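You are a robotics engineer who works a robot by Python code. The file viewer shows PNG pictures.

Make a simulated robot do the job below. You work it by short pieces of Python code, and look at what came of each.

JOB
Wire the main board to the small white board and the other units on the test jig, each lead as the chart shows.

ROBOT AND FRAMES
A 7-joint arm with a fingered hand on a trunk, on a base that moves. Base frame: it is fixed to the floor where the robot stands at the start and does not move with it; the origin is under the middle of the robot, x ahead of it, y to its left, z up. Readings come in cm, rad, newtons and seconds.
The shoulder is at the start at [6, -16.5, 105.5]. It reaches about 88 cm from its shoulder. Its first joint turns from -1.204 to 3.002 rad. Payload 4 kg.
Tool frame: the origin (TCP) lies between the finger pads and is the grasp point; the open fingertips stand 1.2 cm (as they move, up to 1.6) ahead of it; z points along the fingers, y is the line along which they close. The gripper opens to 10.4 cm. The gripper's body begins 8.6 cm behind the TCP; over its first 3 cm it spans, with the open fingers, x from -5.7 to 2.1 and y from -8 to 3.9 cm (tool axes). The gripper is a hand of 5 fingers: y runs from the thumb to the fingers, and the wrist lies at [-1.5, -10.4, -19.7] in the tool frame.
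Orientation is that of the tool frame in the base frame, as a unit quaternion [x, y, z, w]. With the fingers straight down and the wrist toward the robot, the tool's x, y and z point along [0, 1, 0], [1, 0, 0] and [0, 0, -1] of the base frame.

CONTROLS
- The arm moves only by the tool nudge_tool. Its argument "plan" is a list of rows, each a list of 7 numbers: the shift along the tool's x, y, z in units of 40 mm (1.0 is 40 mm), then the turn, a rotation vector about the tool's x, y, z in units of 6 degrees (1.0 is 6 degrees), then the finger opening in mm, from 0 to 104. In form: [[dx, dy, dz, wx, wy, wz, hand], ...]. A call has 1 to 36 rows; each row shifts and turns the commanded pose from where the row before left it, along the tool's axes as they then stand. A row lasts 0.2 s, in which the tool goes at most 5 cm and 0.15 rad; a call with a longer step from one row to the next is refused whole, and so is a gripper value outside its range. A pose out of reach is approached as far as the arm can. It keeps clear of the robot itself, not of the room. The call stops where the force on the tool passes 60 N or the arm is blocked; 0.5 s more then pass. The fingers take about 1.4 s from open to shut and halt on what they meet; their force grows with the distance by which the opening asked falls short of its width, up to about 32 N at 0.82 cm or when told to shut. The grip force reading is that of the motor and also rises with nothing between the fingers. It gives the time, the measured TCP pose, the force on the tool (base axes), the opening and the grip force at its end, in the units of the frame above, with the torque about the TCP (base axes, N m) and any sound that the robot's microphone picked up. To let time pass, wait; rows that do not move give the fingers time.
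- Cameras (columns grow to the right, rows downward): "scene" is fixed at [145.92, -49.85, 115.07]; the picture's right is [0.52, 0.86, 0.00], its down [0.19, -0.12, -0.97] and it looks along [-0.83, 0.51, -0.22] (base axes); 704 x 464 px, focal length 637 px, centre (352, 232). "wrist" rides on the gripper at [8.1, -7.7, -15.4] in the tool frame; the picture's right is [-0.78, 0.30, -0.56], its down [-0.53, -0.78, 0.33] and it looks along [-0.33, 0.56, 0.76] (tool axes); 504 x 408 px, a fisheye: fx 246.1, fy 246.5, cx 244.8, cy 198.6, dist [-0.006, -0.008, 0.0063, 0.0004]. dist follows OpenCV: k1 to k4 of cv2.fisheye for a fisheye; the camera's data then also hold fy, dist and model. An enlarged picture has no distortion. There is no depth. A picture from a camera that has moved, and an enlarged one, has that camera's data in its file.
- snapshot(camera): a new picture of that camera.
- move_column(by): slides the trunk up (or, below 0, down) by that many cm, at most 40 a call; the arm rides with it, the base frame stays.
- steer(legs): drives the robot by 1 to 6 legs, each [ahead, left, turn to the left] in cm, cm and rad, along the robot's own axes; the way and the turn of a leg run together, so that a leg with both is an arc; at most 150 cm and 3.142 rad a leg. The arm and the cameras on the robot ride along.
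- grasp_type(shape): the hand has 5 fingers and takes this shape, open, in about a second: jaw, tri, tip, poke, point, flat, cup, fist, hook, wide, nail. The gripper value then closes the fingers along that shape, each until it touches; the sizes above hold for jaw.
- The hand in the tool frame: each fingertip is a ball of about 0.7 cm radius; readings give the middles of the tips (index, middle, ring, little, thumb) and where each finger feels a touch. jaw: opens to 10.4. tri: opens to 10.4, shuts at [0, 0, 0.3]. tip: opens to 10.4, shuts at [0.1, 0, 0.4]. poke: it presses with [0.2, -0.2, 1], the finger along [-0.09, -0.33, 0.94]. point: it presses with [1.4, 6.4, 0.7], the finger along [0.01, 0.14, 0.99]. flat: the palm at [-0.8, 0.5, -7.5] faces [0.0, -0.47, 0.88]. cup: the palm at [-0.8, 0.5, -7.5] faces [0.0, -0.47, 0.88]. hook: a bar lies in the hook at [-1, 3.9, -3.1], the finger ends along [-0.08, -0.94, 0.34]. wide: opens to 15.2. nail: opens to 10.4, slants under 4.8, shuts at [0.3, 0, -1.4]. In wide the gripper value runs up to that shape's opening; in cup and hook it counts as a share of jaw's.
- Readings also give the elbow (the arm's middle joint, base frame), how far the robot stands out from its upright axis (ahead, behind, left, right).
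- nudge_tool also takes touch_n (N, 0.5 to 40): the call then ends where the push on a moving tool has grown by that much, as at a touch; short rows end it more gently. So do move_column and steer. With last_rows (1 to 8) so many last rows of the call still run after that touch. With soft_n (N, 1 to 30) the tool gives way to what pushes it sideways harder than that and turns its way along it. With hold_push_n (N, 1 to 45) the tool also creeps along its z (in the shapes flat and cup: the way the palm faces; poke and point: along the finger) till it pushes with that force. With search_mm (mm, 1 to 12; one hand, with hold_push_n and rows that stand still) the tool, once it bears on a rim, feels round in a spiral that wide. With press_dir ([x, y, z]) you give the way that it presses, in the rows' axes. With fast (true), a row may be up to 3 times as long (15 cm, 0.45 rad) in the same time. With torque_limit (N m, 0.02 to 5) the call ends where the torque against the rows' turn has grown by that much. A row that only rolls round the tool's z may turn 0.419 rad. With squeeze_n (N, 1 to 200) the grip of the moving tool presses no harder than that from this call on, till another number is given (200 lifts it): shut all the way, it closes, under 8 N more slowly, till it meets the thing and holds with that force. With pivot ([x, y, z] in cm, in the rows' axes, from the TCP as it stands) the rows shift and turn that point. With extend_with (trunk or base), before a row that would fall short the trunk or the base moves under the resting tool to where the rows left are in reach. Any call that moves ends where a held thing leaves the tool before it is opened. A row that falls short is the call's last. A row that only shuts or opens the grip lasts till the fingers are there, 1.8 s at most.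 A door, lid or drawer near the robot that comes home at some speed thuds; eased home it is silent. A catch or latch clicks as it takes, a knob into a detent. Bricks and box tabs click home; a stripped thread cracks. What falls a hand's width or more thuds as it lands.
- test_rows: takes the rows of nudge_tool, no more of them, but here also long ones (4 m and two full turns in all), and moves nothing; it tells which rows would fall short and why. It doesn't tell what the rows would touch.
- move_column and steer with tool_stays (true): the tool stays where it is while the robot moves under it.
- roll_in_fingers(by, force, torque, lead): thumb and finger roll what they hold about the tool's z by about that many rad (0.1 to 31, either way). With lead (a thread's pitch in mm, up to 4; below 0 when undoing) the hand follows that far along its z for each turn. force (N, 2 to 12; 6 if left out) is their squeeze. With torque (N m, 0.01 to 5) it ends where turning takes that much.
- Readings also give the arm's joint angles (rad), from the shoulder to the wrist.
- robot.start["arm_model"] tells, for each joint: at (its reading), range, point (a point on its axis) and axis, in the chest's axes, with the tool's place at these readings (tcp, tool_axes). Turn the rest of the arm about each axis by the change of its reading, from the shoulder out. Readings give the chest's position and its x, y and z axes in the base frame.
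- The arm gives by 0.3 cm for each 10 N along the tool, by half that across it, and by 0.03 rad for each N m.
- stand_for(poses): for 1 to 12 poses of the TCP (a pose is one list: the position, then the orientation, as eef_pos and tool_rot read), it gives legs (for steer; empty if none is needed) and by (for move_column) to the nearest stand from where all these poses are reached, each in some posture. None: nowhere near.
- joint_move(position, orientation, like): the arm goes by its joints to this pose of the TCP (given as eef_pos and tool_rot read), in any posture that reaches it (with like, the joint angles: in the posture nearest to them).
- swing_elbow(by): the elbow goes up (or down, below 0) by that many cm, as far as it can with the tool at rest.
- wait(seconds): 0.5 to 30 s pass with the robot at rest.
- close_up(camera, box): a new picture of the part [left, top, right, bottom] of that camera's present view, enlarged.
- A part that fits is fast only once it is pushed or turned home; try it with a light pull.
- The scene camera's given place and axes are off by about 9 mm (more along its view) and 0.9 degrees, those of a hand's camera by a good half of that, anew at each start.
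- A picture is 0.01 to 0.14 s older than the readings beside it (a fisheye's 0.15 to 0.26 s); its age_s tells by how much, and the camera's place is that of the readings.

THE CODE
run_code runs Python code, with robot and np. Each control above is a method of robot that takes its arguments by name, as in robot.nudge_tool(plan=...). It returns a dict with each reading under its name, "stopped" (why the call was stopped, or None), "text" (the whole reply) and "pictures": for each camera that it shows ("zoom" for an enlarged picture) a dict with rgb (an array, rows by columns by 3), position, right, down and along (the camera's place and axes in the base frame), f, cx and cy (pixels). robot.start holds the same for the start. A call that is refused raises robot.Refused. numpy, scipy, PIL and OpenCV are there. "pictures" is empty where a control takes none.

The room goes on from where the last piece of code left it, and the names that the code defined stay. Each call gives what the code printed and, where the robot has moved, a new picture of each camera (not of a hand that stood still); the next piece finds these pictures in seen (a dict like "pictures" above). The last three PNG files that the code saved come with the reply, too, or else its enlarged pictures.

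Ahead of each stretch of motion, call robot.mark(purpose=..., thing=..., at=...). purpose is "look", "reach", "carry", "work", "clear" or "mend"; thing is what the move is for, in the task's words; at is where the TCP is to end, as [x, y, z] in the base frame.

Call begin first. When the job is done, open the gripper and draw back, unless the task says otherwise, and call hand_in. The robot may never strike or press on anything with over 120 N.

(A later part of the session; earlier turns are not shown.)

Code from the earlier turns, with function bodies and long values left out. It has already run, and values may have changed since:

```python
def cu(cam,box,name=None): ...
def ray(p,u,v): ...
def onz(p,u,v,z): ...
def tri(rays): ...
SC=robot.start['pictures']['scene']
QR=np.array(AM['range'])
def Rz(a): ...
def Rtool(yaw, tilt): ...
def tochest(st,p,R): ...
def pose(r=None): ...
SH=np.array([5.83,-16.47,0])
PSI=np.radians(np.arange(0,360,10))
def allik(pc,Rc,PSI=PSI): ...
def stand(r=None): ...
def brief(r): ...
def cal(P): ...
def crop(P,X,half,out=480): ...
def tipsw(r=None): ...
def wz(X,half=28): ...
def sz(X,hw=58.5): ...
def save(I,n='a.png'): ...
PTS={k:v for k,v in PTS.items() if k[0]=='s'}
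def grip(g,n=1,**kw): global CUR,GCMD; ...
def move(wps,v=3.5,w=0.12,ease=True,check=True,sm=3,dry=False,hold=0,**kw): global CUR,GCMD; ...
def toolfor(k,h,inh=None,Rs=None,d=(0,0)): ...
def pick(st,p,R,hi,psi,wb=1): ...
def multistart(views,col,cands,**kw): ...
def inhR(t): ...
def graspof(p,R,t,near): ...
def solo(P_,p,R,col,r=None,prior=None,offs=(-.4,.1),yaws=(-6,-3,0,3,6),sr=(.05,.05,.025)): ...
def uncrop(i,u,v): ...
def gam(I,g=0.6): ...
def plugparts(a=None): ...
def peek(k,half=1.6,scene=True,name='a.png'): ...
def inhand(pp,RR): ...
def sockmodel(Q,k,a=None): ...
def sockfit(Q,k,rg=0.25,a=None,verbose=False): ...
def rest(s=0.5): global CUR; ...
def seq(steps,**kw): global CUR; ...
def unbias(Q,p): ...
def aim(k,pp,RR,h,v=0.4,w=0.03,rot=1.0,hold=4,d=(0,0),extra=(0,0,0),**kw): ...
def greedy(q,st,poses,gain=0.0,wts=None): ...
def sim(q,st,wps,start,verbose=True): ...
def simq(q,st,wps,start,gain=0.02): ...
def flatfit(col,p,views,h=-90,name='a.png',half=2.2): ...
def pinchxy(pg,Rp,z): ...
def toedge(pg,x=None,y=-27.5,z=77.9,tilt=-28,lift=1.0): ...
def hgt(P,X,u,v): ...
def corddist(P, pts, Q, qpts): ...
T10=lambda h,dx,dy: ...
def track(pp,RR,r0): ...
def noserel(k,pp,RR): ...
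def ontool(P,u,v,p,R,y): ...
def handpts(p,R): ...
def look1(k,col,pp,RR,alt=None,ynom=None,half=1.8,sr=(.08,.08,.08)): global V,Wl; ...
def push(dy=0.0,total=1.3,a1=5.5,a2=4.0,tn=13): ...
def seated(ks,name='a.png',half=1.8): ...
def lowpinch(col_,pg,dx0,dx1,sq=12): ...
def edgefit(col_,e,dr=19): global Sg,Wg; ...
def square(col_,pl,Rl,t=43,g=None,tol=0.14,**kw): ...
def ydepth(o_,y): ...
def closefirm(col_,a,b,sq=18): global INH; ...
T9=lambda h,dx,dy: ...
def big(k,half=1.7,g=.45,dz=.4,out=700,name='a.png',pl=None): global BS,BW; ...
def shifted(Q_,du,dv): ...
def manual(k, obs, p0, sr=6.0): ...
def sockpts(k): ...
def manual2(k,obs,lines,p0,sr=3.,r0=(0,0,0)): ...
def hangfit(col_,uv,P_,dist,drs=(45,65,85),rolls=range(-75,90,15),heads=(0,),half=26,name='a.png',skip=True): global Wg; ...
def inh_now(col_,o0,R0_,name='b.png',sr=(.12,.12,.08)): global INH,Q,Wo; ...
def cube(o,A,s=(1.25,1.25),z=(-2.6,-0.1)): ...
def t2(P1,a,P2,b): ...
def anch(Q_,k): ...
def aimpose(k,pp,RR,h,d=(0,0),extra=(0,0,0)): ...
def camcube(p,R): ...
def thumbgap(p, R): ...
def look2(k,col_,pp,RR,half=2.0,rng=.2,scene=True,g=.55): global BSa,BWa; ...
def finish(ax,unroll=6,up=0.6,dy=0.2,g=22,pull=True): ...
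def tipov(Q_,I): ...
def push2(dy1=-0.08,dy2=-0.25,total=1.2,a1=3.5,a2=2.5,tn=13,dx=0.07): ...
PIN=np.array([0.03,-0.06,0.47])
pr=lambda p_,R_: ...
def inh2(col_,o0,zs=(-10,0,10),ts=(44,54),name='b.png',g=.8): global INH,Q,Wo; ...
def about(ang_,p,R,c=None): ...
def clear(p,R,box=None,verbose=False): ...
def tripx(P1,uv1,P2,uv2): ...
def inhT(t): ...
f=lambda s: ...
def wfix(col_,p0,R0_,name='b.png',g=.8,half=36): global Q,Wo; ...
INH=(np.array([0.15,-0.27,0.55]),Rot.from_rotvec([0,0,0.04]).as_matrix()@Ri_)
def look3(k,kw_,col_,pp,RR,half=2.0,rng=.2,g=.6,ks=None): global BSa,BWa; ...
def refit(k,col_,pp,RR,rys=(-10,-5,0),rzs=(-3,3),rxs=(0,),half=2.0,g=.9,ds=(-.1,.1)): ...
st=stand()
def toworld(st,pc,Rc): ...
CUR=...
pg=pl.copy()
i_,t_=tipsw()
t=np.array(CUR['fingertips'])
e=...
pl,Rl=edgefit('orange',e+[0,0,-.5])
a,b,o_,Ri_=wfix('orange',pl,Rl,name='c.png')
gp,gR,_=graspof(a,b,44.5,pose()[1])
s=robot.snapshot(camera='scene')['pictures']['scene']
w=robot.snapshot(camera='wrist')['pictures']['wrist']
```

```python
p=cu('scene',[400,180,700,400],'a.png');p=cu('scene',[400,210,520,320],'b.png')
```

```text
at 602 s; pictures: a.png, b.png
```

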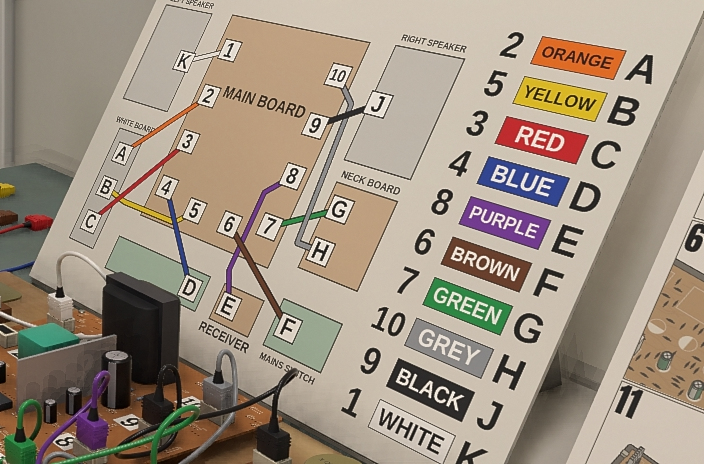

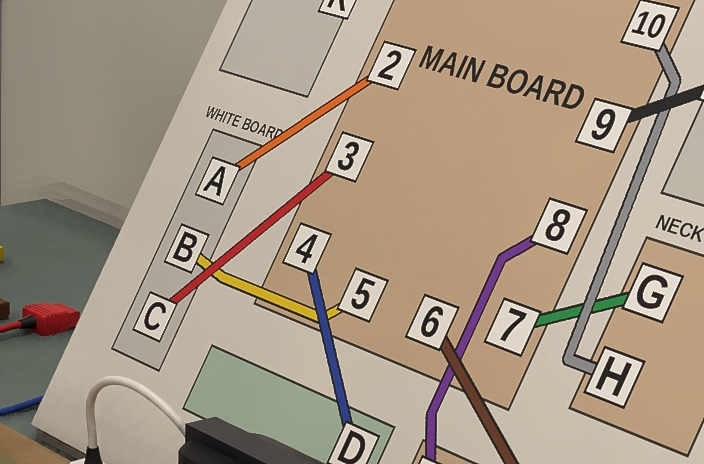

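```python
robot.mark(purpose='reach',thing='orange lead, front plug',at=[float(x) for x in gp])
a0,b0=a.copy(),b.copy()
move([(gp,gR,26)],v=0.5,w=0.08,ease=False,hold=4,check=False,touch_n=3)
a,b,o_,Ri_=wfix('orange',a0,b0 if (gR.T@b0)[1,0]<0 else b0@Rz(np.pi))
print(CUR['fingertips'][0],CUR['fingertips'][4],PIN,inhR(44.5).T)
```

```text
t 602.9 pos [37.52, -27.25, 78.06] rot [0.718, -0.651, 0.173, 0.175] F [-0.1, 1.3, 0.7] T [0.01, 0.0, -0.01] gap 2.5 grip 0.1 stopped None
    ['mean force: [-0.08, -0.14, 0.11]', "joints allow a turn about the tool's z of: [0.524, -5.411]"]
best inliers 102
[ 37.57 -27.41  77.57] in tool [ 0.07 -0.12  0.48] axes [[-0.0, -1.0, 0.0], [0.72, -0.0, -0.7], [0.7, -0.0, 0.72]]
[-0.11, 1.94, 0.4] [0.01, -2.09, 0.26] [ 0.03 -0.06  0.47] [[ 0.   -1.    0.  ]
 [ 0.71  0.   -0.7 ]
 [ 0.7   0.    0.71]]
at 603 s; pictures: scene, wrist, b.png
```

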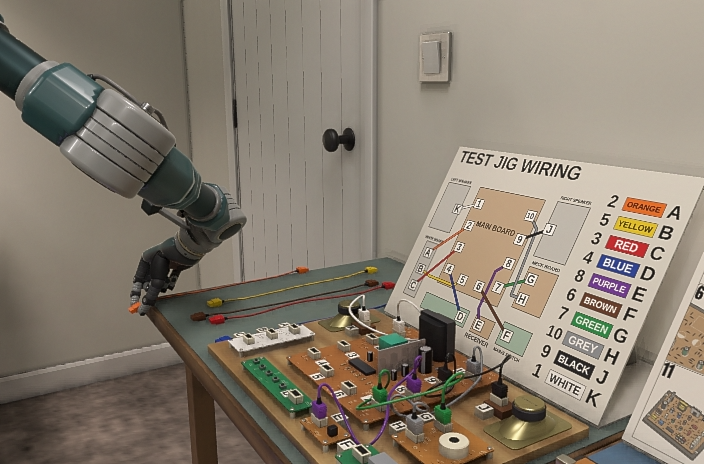

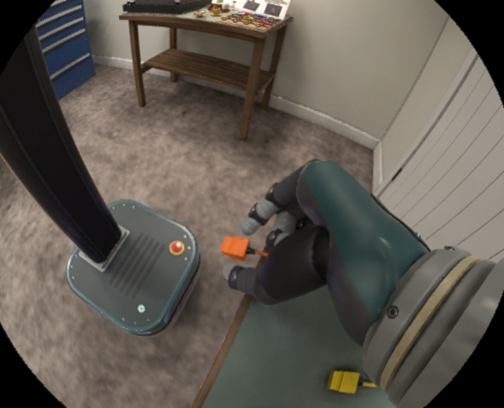

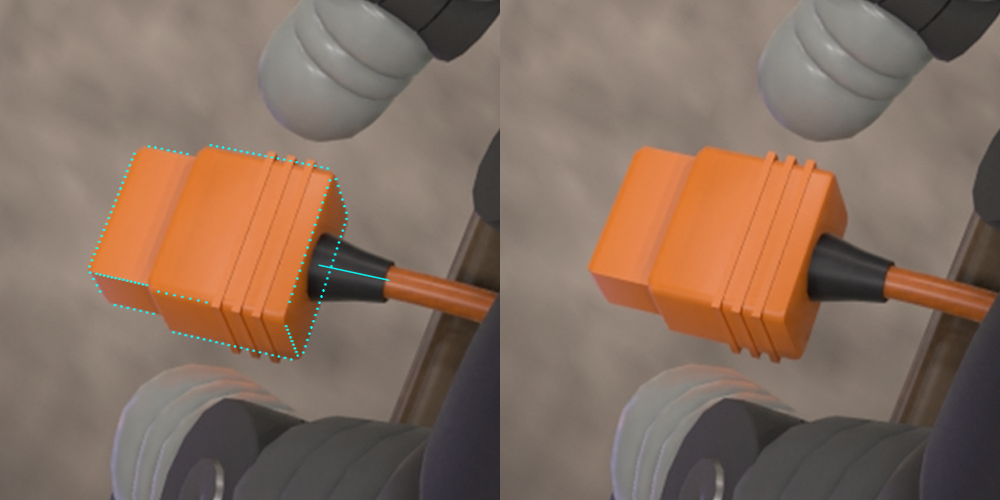

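```python
a,b=closefirm('orange',a,b,sq=10)
print(INH)
```

```text
t 604.2 pos [37.53, -27.26, 78.06] rot [0.718, -0.651, 0.173, 0.175] F [0.6, -0.8, 0.9] T [0.01, -0.01, 0.01] gap 1.26 grip 7.4 stopped None
    ['mean force: [-0.07, -0.2, -0.08]', 'touch: [[0.1, 0.81, 0.35], -, -, -, [0.02, -0.81, 0.3]]', "joints allow a turn about the tool's z of: [0.524, -5.411]"]
t 605.1 pos [37.52, -27.26, 78.06] rot [0.718, -0.651, 0.173, 0.175] F [-0.1, -0.3, -1.1] T [-0.01, 0.01, 0.01] gap 1.19 grip 10.0 stopped None
    ['mean force: [-0.34, 0.03, 0.09]', 'touch: [[0.1, 0.81, 0.38], -, -, -, [0.04, -0.79, 0.28]]', "joints allow a turn about the tool's z of: [0.524, -5.411]"]
tips [0.12 1.19 0.39] [-0.03 -1.32  0.31]
best inliers 76
[ 37.53 -27.42  77.55] droop 16.7 head 4.8 roll -3.5 in tool [ 0.05 -0.07  0.49] axes x [-0.01 -1.    0.03] z [0.71 0.02 0.71]
(array([ 0.05, -0.07,  0.49]), array([[-0.01,  0.71,  0.71],
       [-1.  , -0.03,  0.02],
       [ 0.03, -0.71,  0.71]]))
at 605 s; pictures: scene, wrist, a.png
```

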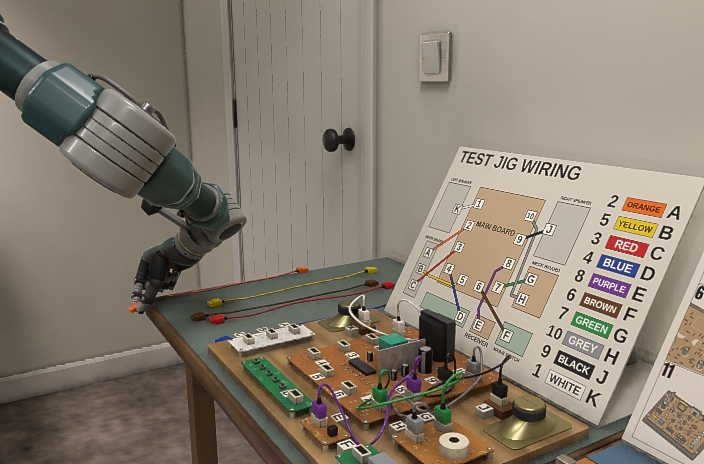

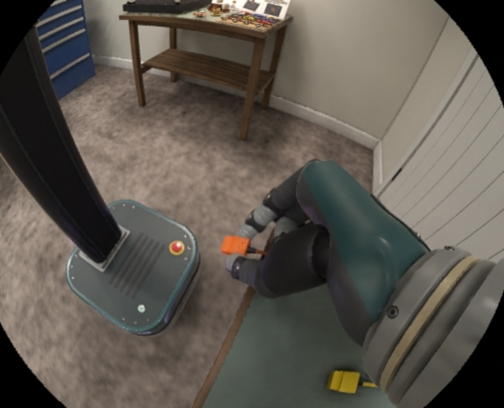

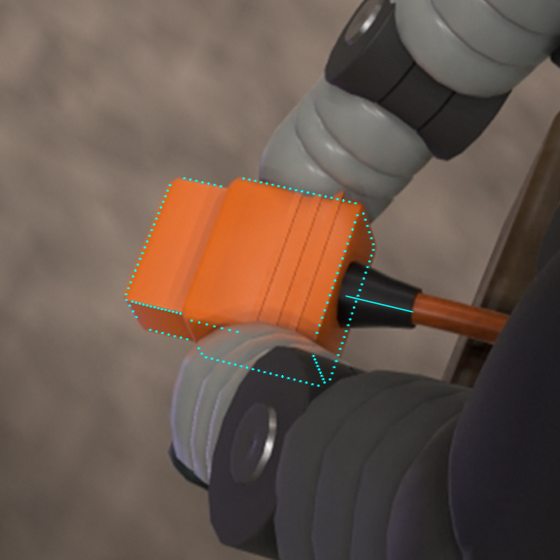

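```python
S_=cal(cu('scene',[270,250,340,296],'a.png'))
import inspect
print(onz(cal(SC),301,270,78.45))
p,R=pose();xs=65.4
wps=[(p+[0,0.3,3],Rtool(182,-27),0),([37.8,-23,90],Rtool(180,-20),0),([38,-15,100],Rtool(180,-12),0),([38,-6,106],Rtool(180,-5),0),([38,-1.5,109],Rtool(180,0),0),([38.5,-1.8,112.5],Rtool(180,6),0),
 ([45,-10,114],Rtool(180,15),0),([56,-26,113.5],Rtool(180,28),0),([xs-1,-33,109],Rtool(180,40),0),([xs,-33,101],Rtool(180,45),0)]
q=CUR['joint angles'];print(q)
qe,m,dm,Q_=simq(q,stand(),wps,pose());print(qe,m,dm)
wps2=[([xs,-28,96],Rtool(180,45),0),([xs,-20,91],Rtool(180,45),0),(*toolfor('A',0.7,d=(-2.2,0)),0),(*toolfor('A',0.2),0)]
qe2,m,dm,Q_=simq(qe,stand(),wps2,(np.array(wps[-1][0],float),wps[-1][1]));print(qe2,m,dm)
print(toolfor('A',0.2),clear(*toolfor('A',-0.6)))
move(wps,v=3.7,sm=5,dry=True)
```

```text
[35.28  5.15 78.45]
[0.82, 0.649, -1.491, 1.464, -1.248, 1.086, 2.145]
[ 1.54  2.27 -2.02  2.34 -0.87  0.66  0.75] 0.045319417865840705 0.24838405635149563
[ 1.44  1.23 -2.42  1.56  0.7   0.45 -0.51] -0.15564945765915184 0.9647505986954842
(array([ 67.5 , -12.27,  82.99]), array([[-0.01, -1.  ,  0.03],
       [-0.71,  0.03,  0.71],
       [-0.71, -0.02, -0.71]])) [(np.float64(1.5), 'idxdip'), (np.float64(1.77), 'thumbip'), (np.float64(3.1), 'idxpip')]
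ok 30
at 605 s; pictures: scene, wrist, a.png
```

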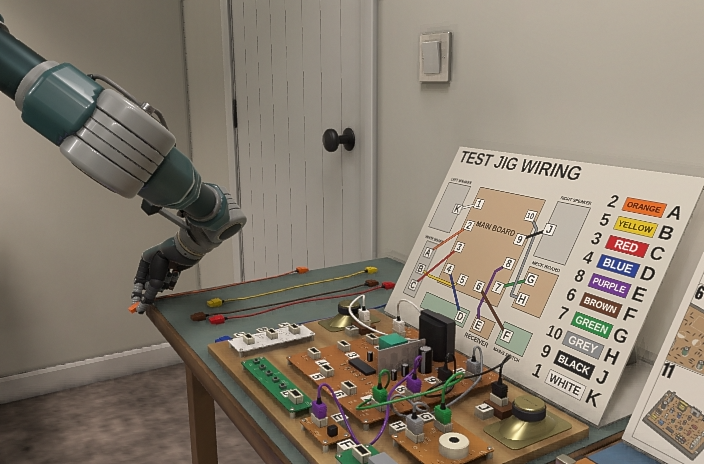

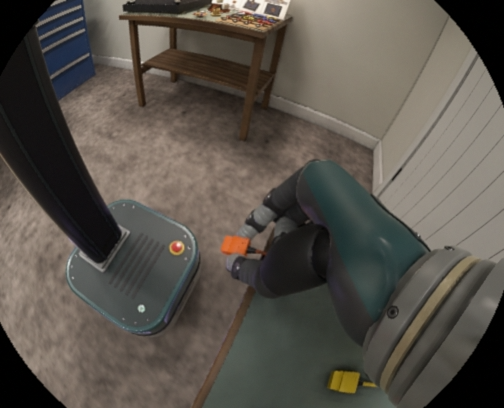

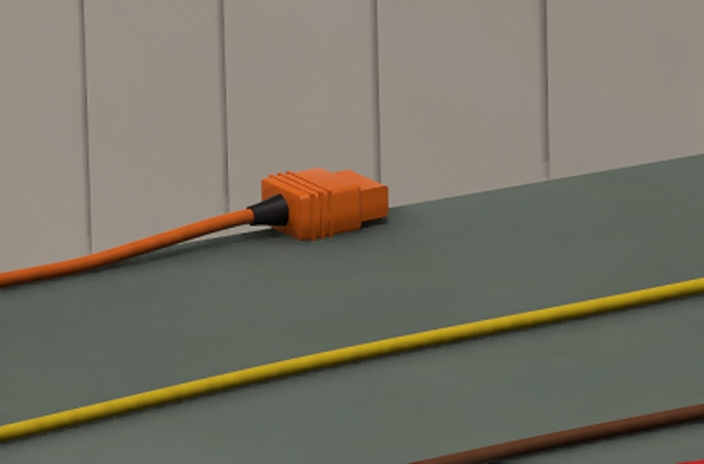

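```python
print(QR.T)
np.set_printoptions(linewidth=200)
print(Q_[::2].round(2))
qe,m,dm,Q1=simq(q,stand(),wps,pose());print(Q1[::3].round(2))
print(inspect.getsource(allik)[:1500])
print(PTS['sK'],PTS['s1'])
```

```text
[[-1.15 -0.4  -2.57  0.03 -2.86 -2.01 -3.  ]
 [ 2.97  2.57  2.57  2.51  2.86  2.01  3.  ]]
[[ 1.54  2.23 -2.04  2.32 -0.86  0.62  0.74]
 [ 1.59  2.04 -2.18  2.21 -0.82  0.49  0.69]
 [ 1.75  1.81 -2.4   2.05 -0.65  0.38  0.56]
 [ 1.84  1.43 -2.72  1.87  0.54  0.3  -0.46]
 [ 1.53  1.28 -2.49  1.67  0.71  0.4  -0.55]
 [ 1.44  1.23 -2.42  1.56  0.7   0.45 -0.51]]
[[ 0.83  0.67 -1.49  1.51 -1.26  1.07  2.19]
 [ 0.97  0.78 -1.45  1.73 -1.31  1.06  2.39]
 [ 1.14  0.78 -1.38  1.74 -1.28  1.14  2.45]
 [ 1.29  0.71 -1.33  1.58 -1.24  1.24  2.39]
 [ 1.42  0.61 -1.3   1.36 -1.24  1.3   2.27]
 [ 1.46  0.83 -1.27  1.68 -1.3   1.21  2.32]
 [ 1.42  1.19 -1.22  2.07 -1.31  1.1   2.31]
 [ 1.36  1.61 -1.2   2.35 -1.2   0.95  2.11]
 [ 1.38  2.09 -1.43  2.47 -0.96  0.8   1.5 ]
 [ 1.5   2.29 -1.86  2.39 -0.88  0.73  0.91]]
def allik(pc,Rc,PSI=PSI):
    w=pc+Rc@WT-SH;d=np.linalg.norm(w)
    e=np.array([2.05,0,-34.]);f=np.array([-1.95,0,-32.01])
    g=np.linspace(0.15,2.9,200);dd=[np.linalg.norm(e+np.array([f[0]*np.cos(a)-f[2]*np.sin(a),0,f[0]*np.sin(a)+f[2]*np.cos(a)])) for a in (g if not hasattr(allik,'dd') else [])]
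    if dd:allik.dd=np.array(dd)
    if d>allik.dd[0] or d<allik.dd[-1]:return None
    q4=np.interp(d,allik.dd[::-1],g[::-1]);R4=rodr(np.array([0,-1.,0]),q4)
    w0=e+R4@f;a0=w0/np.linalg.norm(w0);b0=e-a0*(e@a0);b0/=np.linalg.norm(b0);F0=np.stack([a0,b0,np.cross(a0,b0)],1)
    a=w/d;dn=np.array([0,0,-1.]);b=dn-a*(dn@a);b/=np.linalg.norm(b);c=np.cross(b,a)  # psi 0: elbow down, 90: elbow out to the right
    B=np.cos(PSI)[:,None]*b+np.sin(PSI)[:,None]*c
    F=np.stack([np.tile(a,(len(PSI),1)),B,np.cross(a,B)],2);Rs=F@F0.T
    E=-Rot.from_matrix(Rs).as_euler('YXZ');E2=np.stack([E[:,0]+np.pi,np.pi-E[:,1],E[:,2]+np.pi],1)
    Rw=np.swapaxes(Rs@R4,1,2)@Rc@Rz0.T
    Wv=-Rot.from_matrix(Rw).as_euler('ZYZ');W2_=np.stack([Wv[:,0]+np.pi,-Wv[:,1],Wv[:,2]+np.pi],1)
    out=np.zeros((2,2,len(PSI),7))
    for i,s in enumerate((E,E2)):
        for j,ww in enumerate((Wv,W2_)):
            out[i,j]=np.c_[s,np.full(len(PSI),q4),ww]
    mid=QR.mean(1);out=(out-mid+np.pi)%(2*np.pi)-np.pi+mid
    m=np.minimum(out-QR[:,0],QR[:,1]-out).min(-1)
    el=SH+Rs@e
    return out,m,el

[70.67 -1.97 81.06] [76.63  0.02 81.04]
at 605 s; pictures: none, as the robot has not moved
```

```python
def best(st,p,R,wb=1):
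    r=allik(*tochest(st,p,R))
    if r is None:return None
    o,m,el=r;res=[]
    for i in (0,1):
        for j in (0,1):
            for n in range(o.shape[2]):
                qq=o[i,j,n]
                if qq[5]>0 and qq[4]<0: res.append((min(m[i,j,n],qq[5]-0.2),np.degrees(PSI[n]),qq))
    return max(res,key=lambda x:x[0]) if res else None
print(np.degrees(PSI)[[0,1,-1]])
for k in 'A2':
  pA,RA=toolfor(k,0.2)
  for zc in (127.6,120,113):
    row=[]
    for x in (30,34.4,40,45,50,55,60):
        r=best((x,-61,90.2,zc),pA,RA);row.append('%5.2f/%3d'%(r[0],r[1]) if r else '  --   ')
    print(k,zc,row)
for zc in (127.6,120,113):
    for x in (34.4,45,50):
        print(zc,x,best((x,-61,90.2,zc),*toolfor('A',0.2)))
```

```text
[  0.  10. 350.]
A 127.6 [' 0.90/ 50', ' 0.85/ 40', ' 0.82/ 40', ' 0.73/ 29', ' 0.67/ 29', ' 0.63/ 29', ' 0.51/ 29']
A 120 [' 0.84/ 59', ' 0.76/ 40', ' 0.64/ 29', ' 0.55/ 20', ' 0.49/ 10', ' 0.45/ 10', ' 0.43/ 20']
A 113 [' 0.76/ 50', ' 0.64/ 40', ' 0.52/ 29', ' 0.43/ 20', ' 0.36/ 10', ' 0.32/  0', ' 0.30/  0']
2 127.6 [' 0.80/ 59', ' 0.88/ 50', ' 0.87/ 40', ' 0.86/ 40', ' 0.84/ 29', ' 0.82/ 29', ' 0.75/ 29']
2 120 [' 0.88/ 70', ' 0.88/ 59', ' 0.90/ 50', ' 0.85/ 40', ' 0.85/ 40', ' 0.77/ 29', ' 0.71/ 29']
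2 113 [' 0.89/ 70', ' 0.87/ 59', ' 0.85/ 59', ' 0.84/ 50', ' 0.73/ 40', ' 0.65/ 29', ' 0.60/ 20']
127.6 34.4 (np.float64(0.8539372132406964), np.float64(40.0), array([-0.11,  0.53,  0.29,  1.57, -1.73,  1.15,  0.9 ]))
127.6 45 (np.float64(0.733119702526525), np.float64(29.999999999999996), array([-0.13,  0.37,  0.17,  1.78, -1.98,  1.09,  1.1 ]))
127.6 50 (np.float64(0.6716473505205569), np.float64(29.999999999999996), array([-0.14,  0.37,  0.03,  1.84, -2.08,  0.99,  1.23]))
120 34.4 (np.float64(0.7600842231781513), np.float64(40.0), array([-0.11,  0.6 ,  0.35,  1.75, -1.74,  1.24,  1.1 ]))
120 45 (np.float64(0.5517823826864896), np.float64(20.0), array([-0.06,  0.29,  0.3 ,  1.96, -2.08,  1.35,  1.23]))
120 50 (np.float64(0.4878543444622836), np.float64(10.0), array([-0.05,  0.14,  0.26,  2.03, -2.23,  1.39,  1.25]))
113 34.4 (np.float64(0.6418184191273817), np.float64(40.0), array([-0.07,  0.67,  0.4 ,  1.87, -1.71,  1.32,  1.27]))
113 45 (np.float64(0.4275857712643263), np.float64(20.0), array([ 0.02,  0.34,  0.32,  2.09, -2.06,  1.48,  1.41]))
113 50 (np.float64(0.3605048798819195), np.float64(10.0), array([ 0.05,  0.18,  0.27,  2.15, -2.23,  1.54,  1.42]))
at 605 s; pictures: none, as the robot has not moved
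```

```python
st=stand();print(st,toworld(st,SH) if True else None,CUR['elbow'])
for ps_ in range(30,150,20):
    print(ps_,pick(st,*toolfor('A',0.2),False,ps_)[0].round(2),pick(st,*toolfor('A',0.2),False,ps_,0)[0].round(2))
def trial(wps,q,st,start,pr=False):
    qe,m,dm,Q_=simq(q,st,wps,start);print(qe.round(2),'margin %.2f step %.2f minq6 %.2f'%(m,dm,Q_[:,5].min()));
    if pr:print(Q_[::3].round(2))
    return qe
base=wps[:6]
tail=[([xs,-28,96],Rtool(180,45),0),([xs,-20,91],Rtool(180,45),0),(*toolfor('A',0.7,d=(-2.2,0)),0),(*toolfor('A',0.2),0)]
for mid in ([([50,-6,114],Rtool(180,20),0),([62,-14,114],Rtool(180,35),0),([xs,-26,113],Rtool(180,42),0),([xs,-33,108],Rtool(180,45),0),([xs,-33,101],Rtool(180,45),0)],
            [([45,-6,114],Rtool(180,30),0),([58,-14,114],Rtool(180,45),0),([xs,-26,113],Rtool(180,45),0),([xs,-33,108],Rtool(180,45),0),([xs,-33,101],Rtool(180,45),0)],
            [([50,-3,114],Rtool(180,6),0),([xs,-8,114],Rtool(180,10),0),([xs,-26,113],Rtool(180,25),0),([xs,-33,108],Rtool(180,40),0),([xs,-33,101],Rtool(180,45),0)]):
    trial(base+mid+tail,q,st,pose())
```

```text
Traceback (most recent call last):
  File "code345", line 1, in <module>
    st=stand();print(st,toworld(st,SH) if True else None,CUR['elbow'])
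                        ~~~~~~~^^^^^^^
TypeError: toworld() missing 1 required positional argument: 'Rc'
at 605 s; pictures: none, as the robot has not moved
```

```python
st=stand();print(st,toworld(st,SH,np.eye(3))[0],CUR['elbow'])
for ps_ in range(30,150,20):
    print(ps_,pick(st,*toolfor('A',0.2),False,ps_)[0].round(2),pick(st,*toolfor('A',0.2),False,ps_,0)[0].round(2))
def trial(wps,q,st,start,pr=False,gain=0.02):
    qe,m,dm,Q_=simq(q,st,wps,start,gain);print(qe.round(2),'margin %.2f step %.2f minq6 %.2f'%(m,dm,Q_[:,5].min()));
    if pr:print(Q_[::3].round(2))
    return qe
base=wps[:6]
tail=[([xs,-28,96],Rtool(180,45),0),([xs,-20,91],Rtool(180,45),0),(*toolfor('A',0.7,d=(-2.2,0)),0),(*toolfor('A',0.2),0)]
for mid in ([([50,-6,114],Rtool(180,20),0),([62,-14,114],Rtool(180,35),0),([xs,-26,113],Rtool(180,42),0),([xs,-33,108],Rtool(180,45),0),([xs,-33,101],Rtool(180,45),0)],
            [([45,-6,114],Rtool(180,30),0),([58,-14,114],Rtool(180,45),0),([xs,-26,113],Rtool(180,45),0),([xs,-33,108],Rtool(180,45),0),([xs,-33,101],Rtool(180,45),0)],
            [([50,-3,114],Rtool(180,6),0),([xs,-8,114],Rtool(180,10),0),([xs,-26,113],Rtool(180,25),0),([xs,-33,108],Rtool(180,40),0),([xs,-33,101],Rtool(180,45),0)]):
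    trial(base+mid+tail,q,st,pose())
```

```text
(34.09, -61.13, np.float64(90.21772291418078), 127.72) [ 50.54 -55.24 127.72] [69.27, -34.39, 108.72]
30 [-0.06  0.42  0.39  1.56 -1.84  1.28  0.87] [-0.06  0.42  0.39  1.56  1.3  -1.28 -2.28]
50 [-0.14  0.65  0.18  1.56 -1.61  1.03  0.91] [-0.14  0.65  0.18  1.56  1.53 -1.03 -2.23]
70 [-0.16  0.89 -0.06  1.56 -1.35  0.78  0.88] [-0.16  0.89 -0.06  1.56  1.79 -0.78 -2.26]
90 [-0.05  1.12 -0.41  1.56 -0.99  0.55  0.72] [-0.05  1.12 -0.41  1.56  2.16 -0.55 -2.42]
110 [ 0.41  1.3  -1.1   1.56 -0.35  0.39  0.28] [ 0.41  1.3  -1.1   1.56  2.79 -0.39 -2.86]
130 [ 1.29  1.28 -2.21  1.56  0.5   0.41 -0.37] [ 1.29  1.28 -2.21  1.56 -2.64 -0.41  2.77]
[ 1.36  1.26 -2.3   1.56  0.59  0.42 -0.44] margin -0.08 step 0.57 minq6 0.29
[ 1.36  1.26 -2.3   1.56  0.59  0.42 -0.44] margin -0.08 step 0.55 minq6 0.29
[ 1.42  1.24 -2.38  1.56  0.66  0.44 -0.49] margin -0.32 step 0.67 minq6 0.29
at 605 s; pictures: none, as the robot has not moved
```

```python
mid=[([45,-8,114],Rtool(180,15),0),([58,-22,114],Rtool(180,28),0),([xs-.5,-33,109],Rtool(180,40),0),([xs,-33,101],Rtool(180,45),0)]
top=(np.array(base[-1][0],float),base[-1][1])
qt=trial(base,q,st,pose())
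for ps_ in (20,40,60,80,100):
    q0,m0=pick(st,*top,False,ps_);r=allik(*tochest(st,*top),PSI=np.radians([ps_]))
    print('top psi',ps_,q0.round(2),round(m0,2),toworld(st,r[2][0],np.eye(3))[0].round(0));trial(mid+tail,q0,st,top)
for s2 in [(34.1,-68,90.2,127.7),(28,-61,90.2,127.7),(28,-66,90.2,127.7),(34.1,-61.1,90.2,135)]:
    q0=greedy(qt,s2,[(top[0],top[1],0)]*5,0)[-1];print(s2,q0.round(2));trial(mid+tail,q0,s2,top)
for g in (0.02,0.05,0.1):trial(base+mid+tail,q,st,pose(),gain=g)
```

```text
[ 1.48  0.63 -1.29  1.4  -1.27  1.27  2.27] margin 0.56 step 0.09 minq6 1.05
top psi 20 [ 1.01  0.19 -0.29  1.4  -2.05  1.92  2.21] 0.09 [ 56. -26. 112.]
[-0.05  0.4   0.41  1.56 -1.86  1.3   0.86] margin 0.09 step 0.20 minq6 1.30
top psi 40 [ 1.11  0.39 -0.59  1.4  -1.77  1.7   2.29] 0.31 [ 62. -26. 115.]
[-0.08  0.48  0.34  1.56 -1.78  1.22  0.88] margin 0.09 step 0.41 minq6 1.22
top psi 60 [ 1.28  0.55 -0.94  1.4  -1.5   1.47  2.3 ] 0.54 [ 67. -26. 120.]
[ 1.28  1.28 -2.2   1.56  0.5   0.41 -0.37] margin 0.09 step 0.42 minq6 0.29
top psi 80 [ 1.52  0.64 -1.35  1.4  -1.23  1.24  2.26] 0.74 [ 69. -27. 127.]
[ 1.38  1.25 -2.33  1.56  0.62  0.43 -0.46] margin -0.61 step 0.75 minq6 0.28
top psi 100 [ 1.79  0.64 -1.79  1.4  -0.92  1.04  2.14] 0.78 [ 69. -27. 134.]
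[ 3.01  2.15 -3.34  1.56 -1.21  0.67  0.83] margin -0.86 step 0.38 minq6 0.40
(34.1, -68, 90.2, 127.7) [ 1.51  0.44 -1.29  0.99 -1.25  1.35  2.06]
[ 1.09  1.16 -1.86  1.35  0.09  0.44  0.05] margin 0.22 step 0.20 minq6 0.32
(28, -61, 90.2, 127.7) [ 1.47  0.74 -1.26  1.4  -1.22  1.33  2.16]
[ 1.4   1.27 -2.39  1.39  0.5   0.6  -0.33] margin -0.07 step 0.42 minq6 0.48
(28, -66, 90.2, 127.7) [ 1.49  0.6  -1.27  1.12 -1.22  1.38  2.03]
[ 1.17  1.2  -2.03  1.24  0.23  0.61 -0.07] margin 0.35 step 0.19 minq6 0.50
(34.1, -61.1, 90.2, 135) [ 1.37  0.64 -1.33  1.41 -1.32  1.16  2.21]
[ 3.11  2.26 -3.47  1.33 -1.11  0.68  0.59] margin -1.07 step 0.44 minq6 0.34
[ 1.42  1.24 -2.39  1.56  0.66  0.44 -0.49] margin -0.38 step 0.72 minq6 0.28
[ 1.22  1.29 -2.12  1.56  0.43  0.4  -0.32] margin 0.04 step 0.49 minq6 0.29
[ 0.96  1.32 -1.79  1.56  0.17  0.38 -0.12] margin 0.09 step 0.28 minq6 0.29
at 605 s; pictures: none, as the robot has not moved
```

```python
for ps_ in (40,50):
  q0,m0=pick(st,*top,False,ps_)
  for mid in ([([48,-8,114],Rtool(180,15),0),([63,-22,113.5],Rtool(180,28),0),([70,-32,107],Rtool(180,40),0),([67,-33,100],Rtool(180,45),0)],
            [([48,-8,114],Rtool(180,10),0),([63,-24,113],Rtool(180,15),0),([67,-34,105],Rtool(180,25),0),([66,-33,99],Rtool(180,42),0)]):
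    trial(mid+tail,q0,st,top)
robot.mark(purpose='carry',thing='orange lead to socket A',at=[67.5,-12.3,83.0])
move(base,v=3.7,sm=5,hold=3)
print(CUR['joint angles'],CUR['elbow'],CUR['fingertips'][0],CUR['fingertips'][4])
```

```text
[-0.09  0.49  0.34  1.56 -1.78  1.21  0.88] margin 0.24 step 0.38 minq6 1.21
[-0.09  0.49  0.33  1.56 -1.77  1.21  0.88] margin 0.20 step 0.49 minq6 1.21
[ 1.14  1.3  -2.01  1.56  0.34  0.39 -0.25] margin 0.24 step 0.28 minq6 0.29
[ 1.16  1.3  -2.04  1.56  0.37  0.39 -0.27] margin 0.20 step 0.27 minq6 0.29
t 609.4 pos [38.71, -1.69, 112.6] rot [0.707, -0.705, -0.038, -0.039] F [-0.3, 0.6, 0.4] T [0.02, 0.02, 0.01] gap 1.19 grip 10.1 stopped None
    ['mean force: [-0.28, -0.47, -0.19]', 'touch: [[0.07, 0.76, 0.4], -, -, -, [-0.01, -0.82, 0.32]]', "joints allow a turn about the tool's z of: [0.524, -5.411]"]
[1.452, 0.63, -1.232, 1.415, -1.311, 1.304, 2.283] [68.66, -26.86, 125.1] [0.12, 1.19, 0.39] [-0.03, -1.32, 0.31]
at 609 s; pictures: scene, wrist
```

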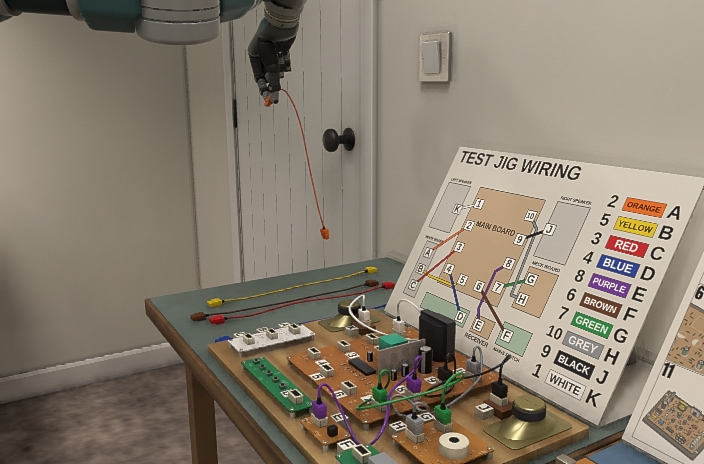

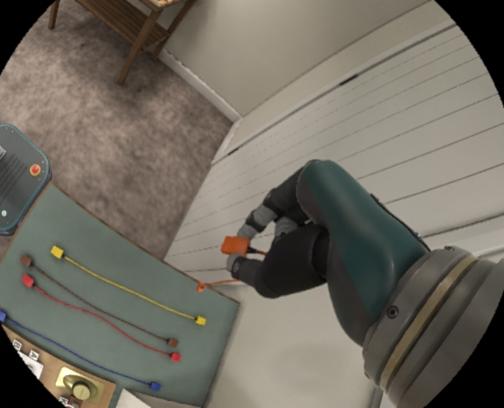

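```python
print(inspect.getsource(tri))
print(tri([(cal(seen['scene']),325,233),(cal(seen['wrist']),201,287)]) if True else 0)
s=robot.snapshot(camera='scene')['pictures']['scene'];w=robot.snapshot(camera='wrist')['pictures']['wrist']
save(s['rgb'],'a.png');save(w['rgb'],'b.png')
```

```text
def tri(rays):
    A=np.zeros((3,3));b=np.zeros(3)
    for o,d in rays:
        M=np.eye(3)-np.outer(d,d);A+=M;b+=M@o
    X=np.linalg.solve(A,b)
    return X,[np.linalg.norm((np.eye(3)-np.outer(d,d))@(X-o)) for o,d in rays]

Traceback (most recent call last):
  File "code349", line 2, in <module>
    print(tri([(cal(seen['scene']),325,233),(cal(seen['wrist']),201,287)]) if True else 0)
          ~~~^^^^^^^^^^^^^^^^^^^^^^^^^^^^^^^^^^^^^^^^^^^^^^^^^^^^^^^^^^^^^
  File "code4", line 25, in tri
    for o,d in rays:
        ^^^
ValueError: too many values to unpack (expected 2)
at 609 s; pictures: none, as the robot has not moved
```

```python
print(tri([ray(cal(seen['scene']),325,233),ray(cal(seen['wrist']),201,287)]))
s=robot.snapshot(camera='scene')['pictures']['scene'];w=robot.snapshot(camera='wrist')['pictures']['wrist']
save(s['rgb'],'a.png');save(w['rgb'],'b.png')
```

```text
(array([37.27,  9.8 , 85.94]), [np.float64(0.11907705968740812), np.float64(0.11907705968740674)])
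at 612 s; pictures: a.png, b.png
```

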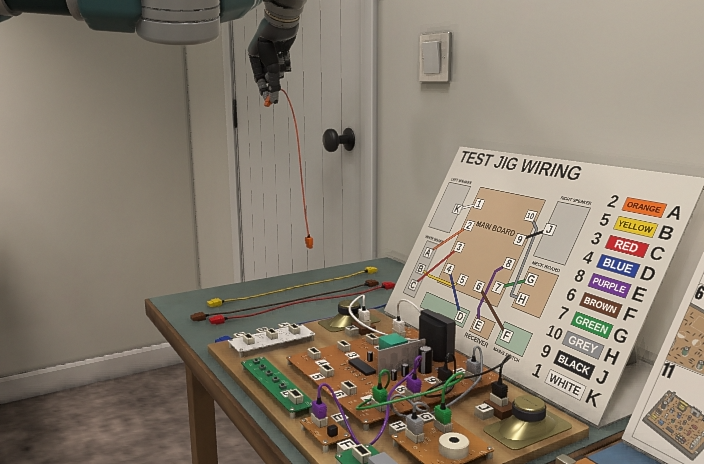

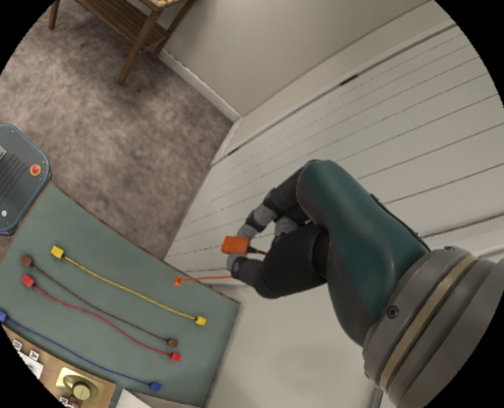

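```python
st=stand();top=pose()
mid=[([48,-10,113.5],Rtool(180,15),0),([63,-24,112.5],Rtool(180,28),0),([70,-33,107],Rtool(180,40),0),([67,-33.5,100],Rtool(180,45),0)]
for ps_ in (30,38,44):
  q0,m0=pick(st,*top,False,ps_);r=allik(*tochest(st,*top),PSI=np.radians([ps_]));print(ps_,toworld(st,r[2][0],np.eye(3))[0].round(1))
  trial(mid+tail,q0,st,top,pr=True)
```

```text
30 [ 59.6 -25.7 113.1]
[-0.07  0.44  0.38  1.56 -1.82  1.27  0.87] margin 0.18 step 0.23 minq6 1.27
[[ 1.03  0.34 -0.44  1.46 -1.87  1.8   2.27]
 [ 0.87  0.59 -0.34  1.8  -1.73  1.77  2.3 ]
 [ 0.58  0.88 -0.09  2.07 -1.55  1.67  2.22]
 [ 0.02  0.95  0.53  2.22 -1.41  1.66  1.99]
 [-0.31  0.65  1.02  2.28 -1.37  1.81  1.61]
 [-0.47  0.36  1.06  2.28 -1.46  1.75  1.21]
 [-0.4   0.33  0.77  2.16 -1.68  1.56  1.09]
 [-0.23  0.39  0.53  1.89 -1.81  1.4   1.01]
 [-0.08  0.42  0.39  1.6  -1.84  1.28  0.89]]
38 [ 61.9 -25.8 114.6]
[-0.09  0.47  0.36  1.56 -1.79  1.23  0.88] margin 0.23 step 0.33 minq6 1.23
[[ 1.08  0.42 -0.56  1.46 -1.77  1.71  2.29]
 [ 0.93  0.69 -0.46  1.8  -1.65  1.66  2.32]
 [ 0.62  1.03 -0.22  2.07 -1.47  1.51  2.21]
 [-0.11  1.07  0.56  2.22 -1.35  1.52  1.96]
 [-0.4   0.69  1.03  2.28 -1.34  1.73  1.59]
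 [-0.53  0.39  1.05  2.28 -1.44  1.69  1.2 ]
 [-0.44  0.37  0.76  2.16 -1.65  1.51  1.09]
 [-0.25  0.43  0.5   1.89 -1.78  1.36  1.02]
 [-0.1   0.45  0.36  1.6  -1.81  1.24  0.9 ]]
44 [ 63.5 -25.8 116. ]
[-0.09  0.47  0.35  1.56 -1.79  1.23  0.88] margin 0.23 step 0.66 minq6 1.23
[[ 1.12  0.47 -0.66  1.46 -1.69  1.64  2.31]
 [ 0.98  0.76 -0.57  1.8  -1.59  1.58  2.32]
 [ 0.68  1.14 -0.35  2.07 -1.41  1.39  2.19]
 [-0.13  1.07  0.58  2.23 -1.35  1.51  1.96]
 [-0.41  0.7   1.03  2.28 -1.34  1.72  1.59]
 [-0.54  0.39  1.05  2.28 -1.44  1.68  1.2 ]
 [-0.45  0.37  0.75  2.16 -1.65  1.5   1.09]
 [-0.25  0.43  0.5   1.89 -1.78  1.35  1.02]
 [-0.1   0.45  0.36  1.6  -1.81  1.24  0.9 ]]
at 612 s; pictures: none, as the robot has not moved
```

```python
CUR=robot.swing_elbow(by=-11.0);brief(CUR);print(CUR['joint angles'],CUR['elbow'])
trial(mid+tail,CUR['joint angles'],stand(),pose())
move(mid,v=3.2,sm=5,hold=2)
print(CUR['joint angles'],CUR['elbow'],CUR['fingertips'][0],CUR['fingertips'][4])
```

```text
t 615.7 pos [38.71, -1.82, 112.57] rot [0.707, -0.705, -0.039, -0.037] F [0.1, -0.5, -1.0] T [0.02, -0.02, -0.02] gap 1.26 grip 9.9 stopped None
    ['touch: [[0.18, 0.83, 0.46], -, -, -, [-0.02, -0.78, 0.24]]']
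[1.079, 0.356, -0.518, 1.417, -1.822, 1.751, 2.283] [61.48, -26.01, 114.19]
[-0.08  0.46  0.36  1.56 -1.8   1.24  0.87] margin 0.24 step 0.29 minq6 1.24
t 621.0 pos [66.86, -33.79, 100.0] rot [0.654, -0.654, -0.268, -0.27] F [-0.4, 0.1, 0.0] T [-0.03, 0.0, 0.01] gap 1.26 grip 9.9 stopped None
    ['mean force: [-0.24, 0.07, 0.02]', 'touch: [[0.13, 0.86, 0.39], -, -, -, [0.02, -0.78, 0.32]]', "joints allow a turn about the tool's z of: [1.047, -1.222]"]
[-0.592, 0.339, 1.018, 2.3, -1.463, 1.621, 1.122] [63.43, -71.91, 101.21] [0.12, 1.19, 0.39] [0.14, -1.27, 0.23]
at 621 s; pictures: scene, wrist
```

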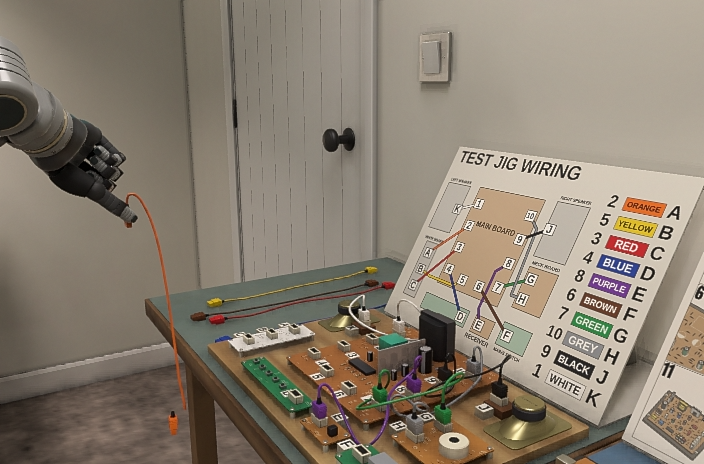

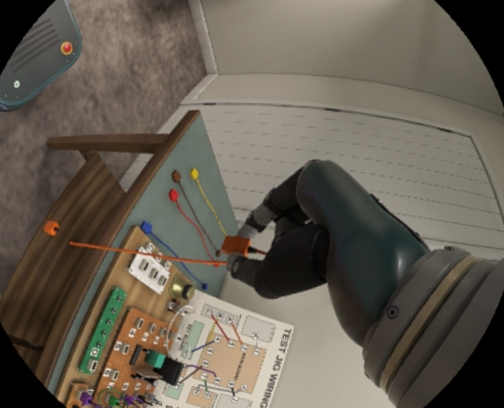

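```python
s=robot.snapshot(camera='scene')['pictures']['scene'];save(s['rgb'],'a.png')
a,b=inh2('orange',INH[0],zs=(-10,0,10),ts=(44,))
```

```text
best inliers 49
in hand [0.02 0.   0.64] axis [ 0.76 -0.06  0.65] x [-0.07 -1.   -0.  ] tips [0.12 1.19 0.39] [ 0.14 -1.27  0.23]
at 624 s; pictures: a.png, b.png
```

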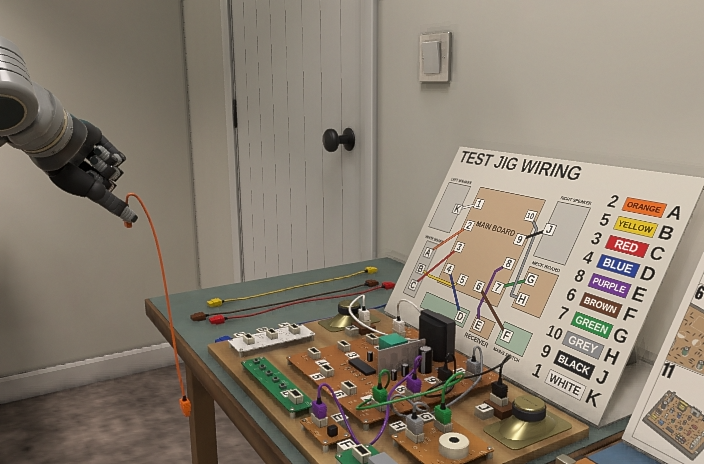

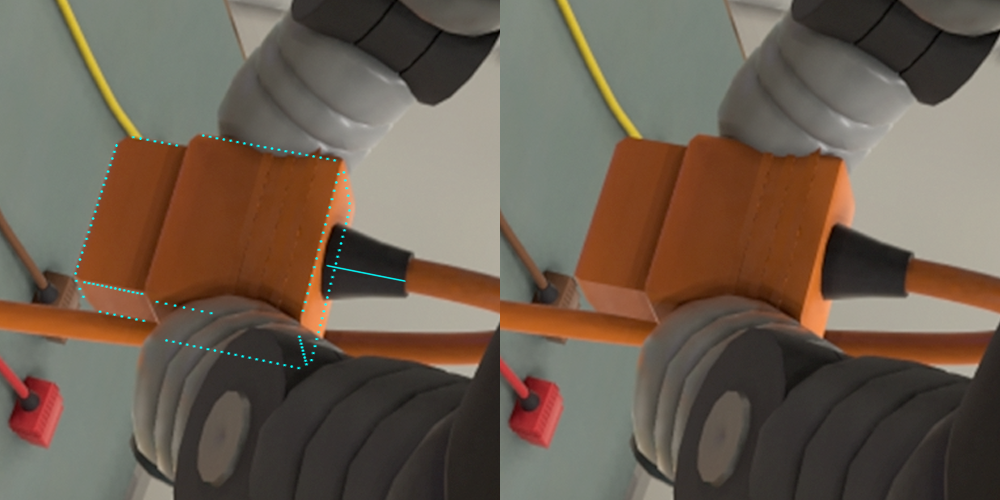

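```python
INH=(np.array([0.04,-0.04,0.57]),INH[1])
pA,RA=toolfor('A',1.0,d=(-2.3,0.2));print(pA,clear(pA,RA))
wps=[([65.3,-28,96],Rtool(180,46),0),([65.0,-20,91],RA,0),(pA+[0,-1.5,2.2],RA,0),(pA,RA,0)]
move(wps,v=2.4,sm=3,hold=2)
print(CUR['joint angles'],CUR['elbow'],CUR['fingertips'][0],CUR['fingertips'][4])
save(gam(crop(cal(sz(PTS['sB'],80)),PTS['sB']+[0,0,1],9,700)['rgb'],.7))
```

```text
[ 65.25 -12.17  83.82] [(np.float64(2.54), 'thumbip'), (np.float64(3.65), 'thumbmcp'), (np.float64(3.84), 'idxdip')]
t 629.6 pos [65.34, -11.85, 83.93] rot [-0.616, 0.666, 0.309, 0.285] F [-0.7, 0.2, -0.5] T [-0.02, 0.0, -0.03] gap 1.25 grip 10.2 stopped None
    ['mean force: [-0.15, -0.16, -0.1]', 'touch: [[0.06, 0.86, 0.42], -, -, -, [0.08, -0.83, 0.27]]', "joints allow a turn about the tool's z of: [1.571, -2.443]"]
[-0.072, 0.339, 0.442, 1.599, -1.805, 1.264, 0.82] [62.24, -55.57, 95.78] [0.12, 1.19, 0.39] [0.14, -1.27, 0.23]
at 630 s; pictures: scene, wrist, a.png
```

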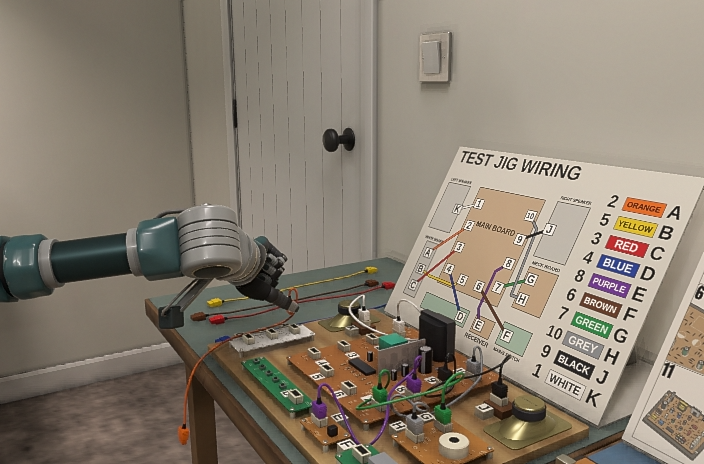

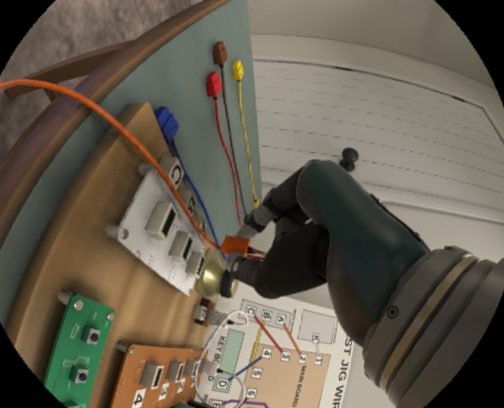

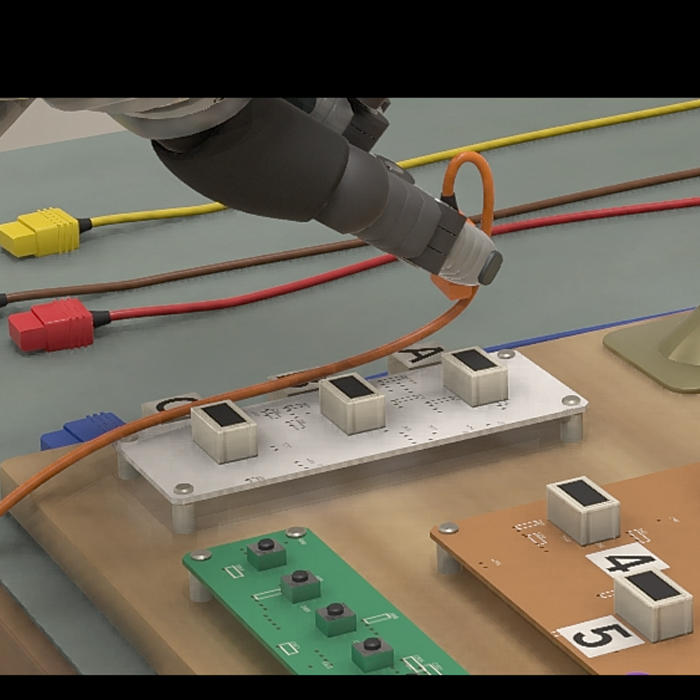

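```python
p,R=pose();pp,RR=p+R@INH[0],R@INH[1]
a,b=look3('A','C','orange',pp,RR,ks='A',half=2.4)
Wc=crop(cal(wz(PTS['sB']+[-.5,0,.8],60)),PTS['sB']+[-.5,0,.8],5,800);Sc=crop(cal(sz(PTS['sB'],80)),PTS['sB']+[0,0,1],9,700)
save(gam(Wc['rgb'],.7),'b.png')
```

```text
wrist anchor [-0.09 -0.09] [10 10  0 10 10 10 10]
  scene anchor [-0.   -0.01] [10 10  0 10 10 10 10]
best inliers 103
nose [-2.38  0.47  1.16] [-0.5  4.6 -3.7]
at 630 s; pictures: a.png, b.png
```

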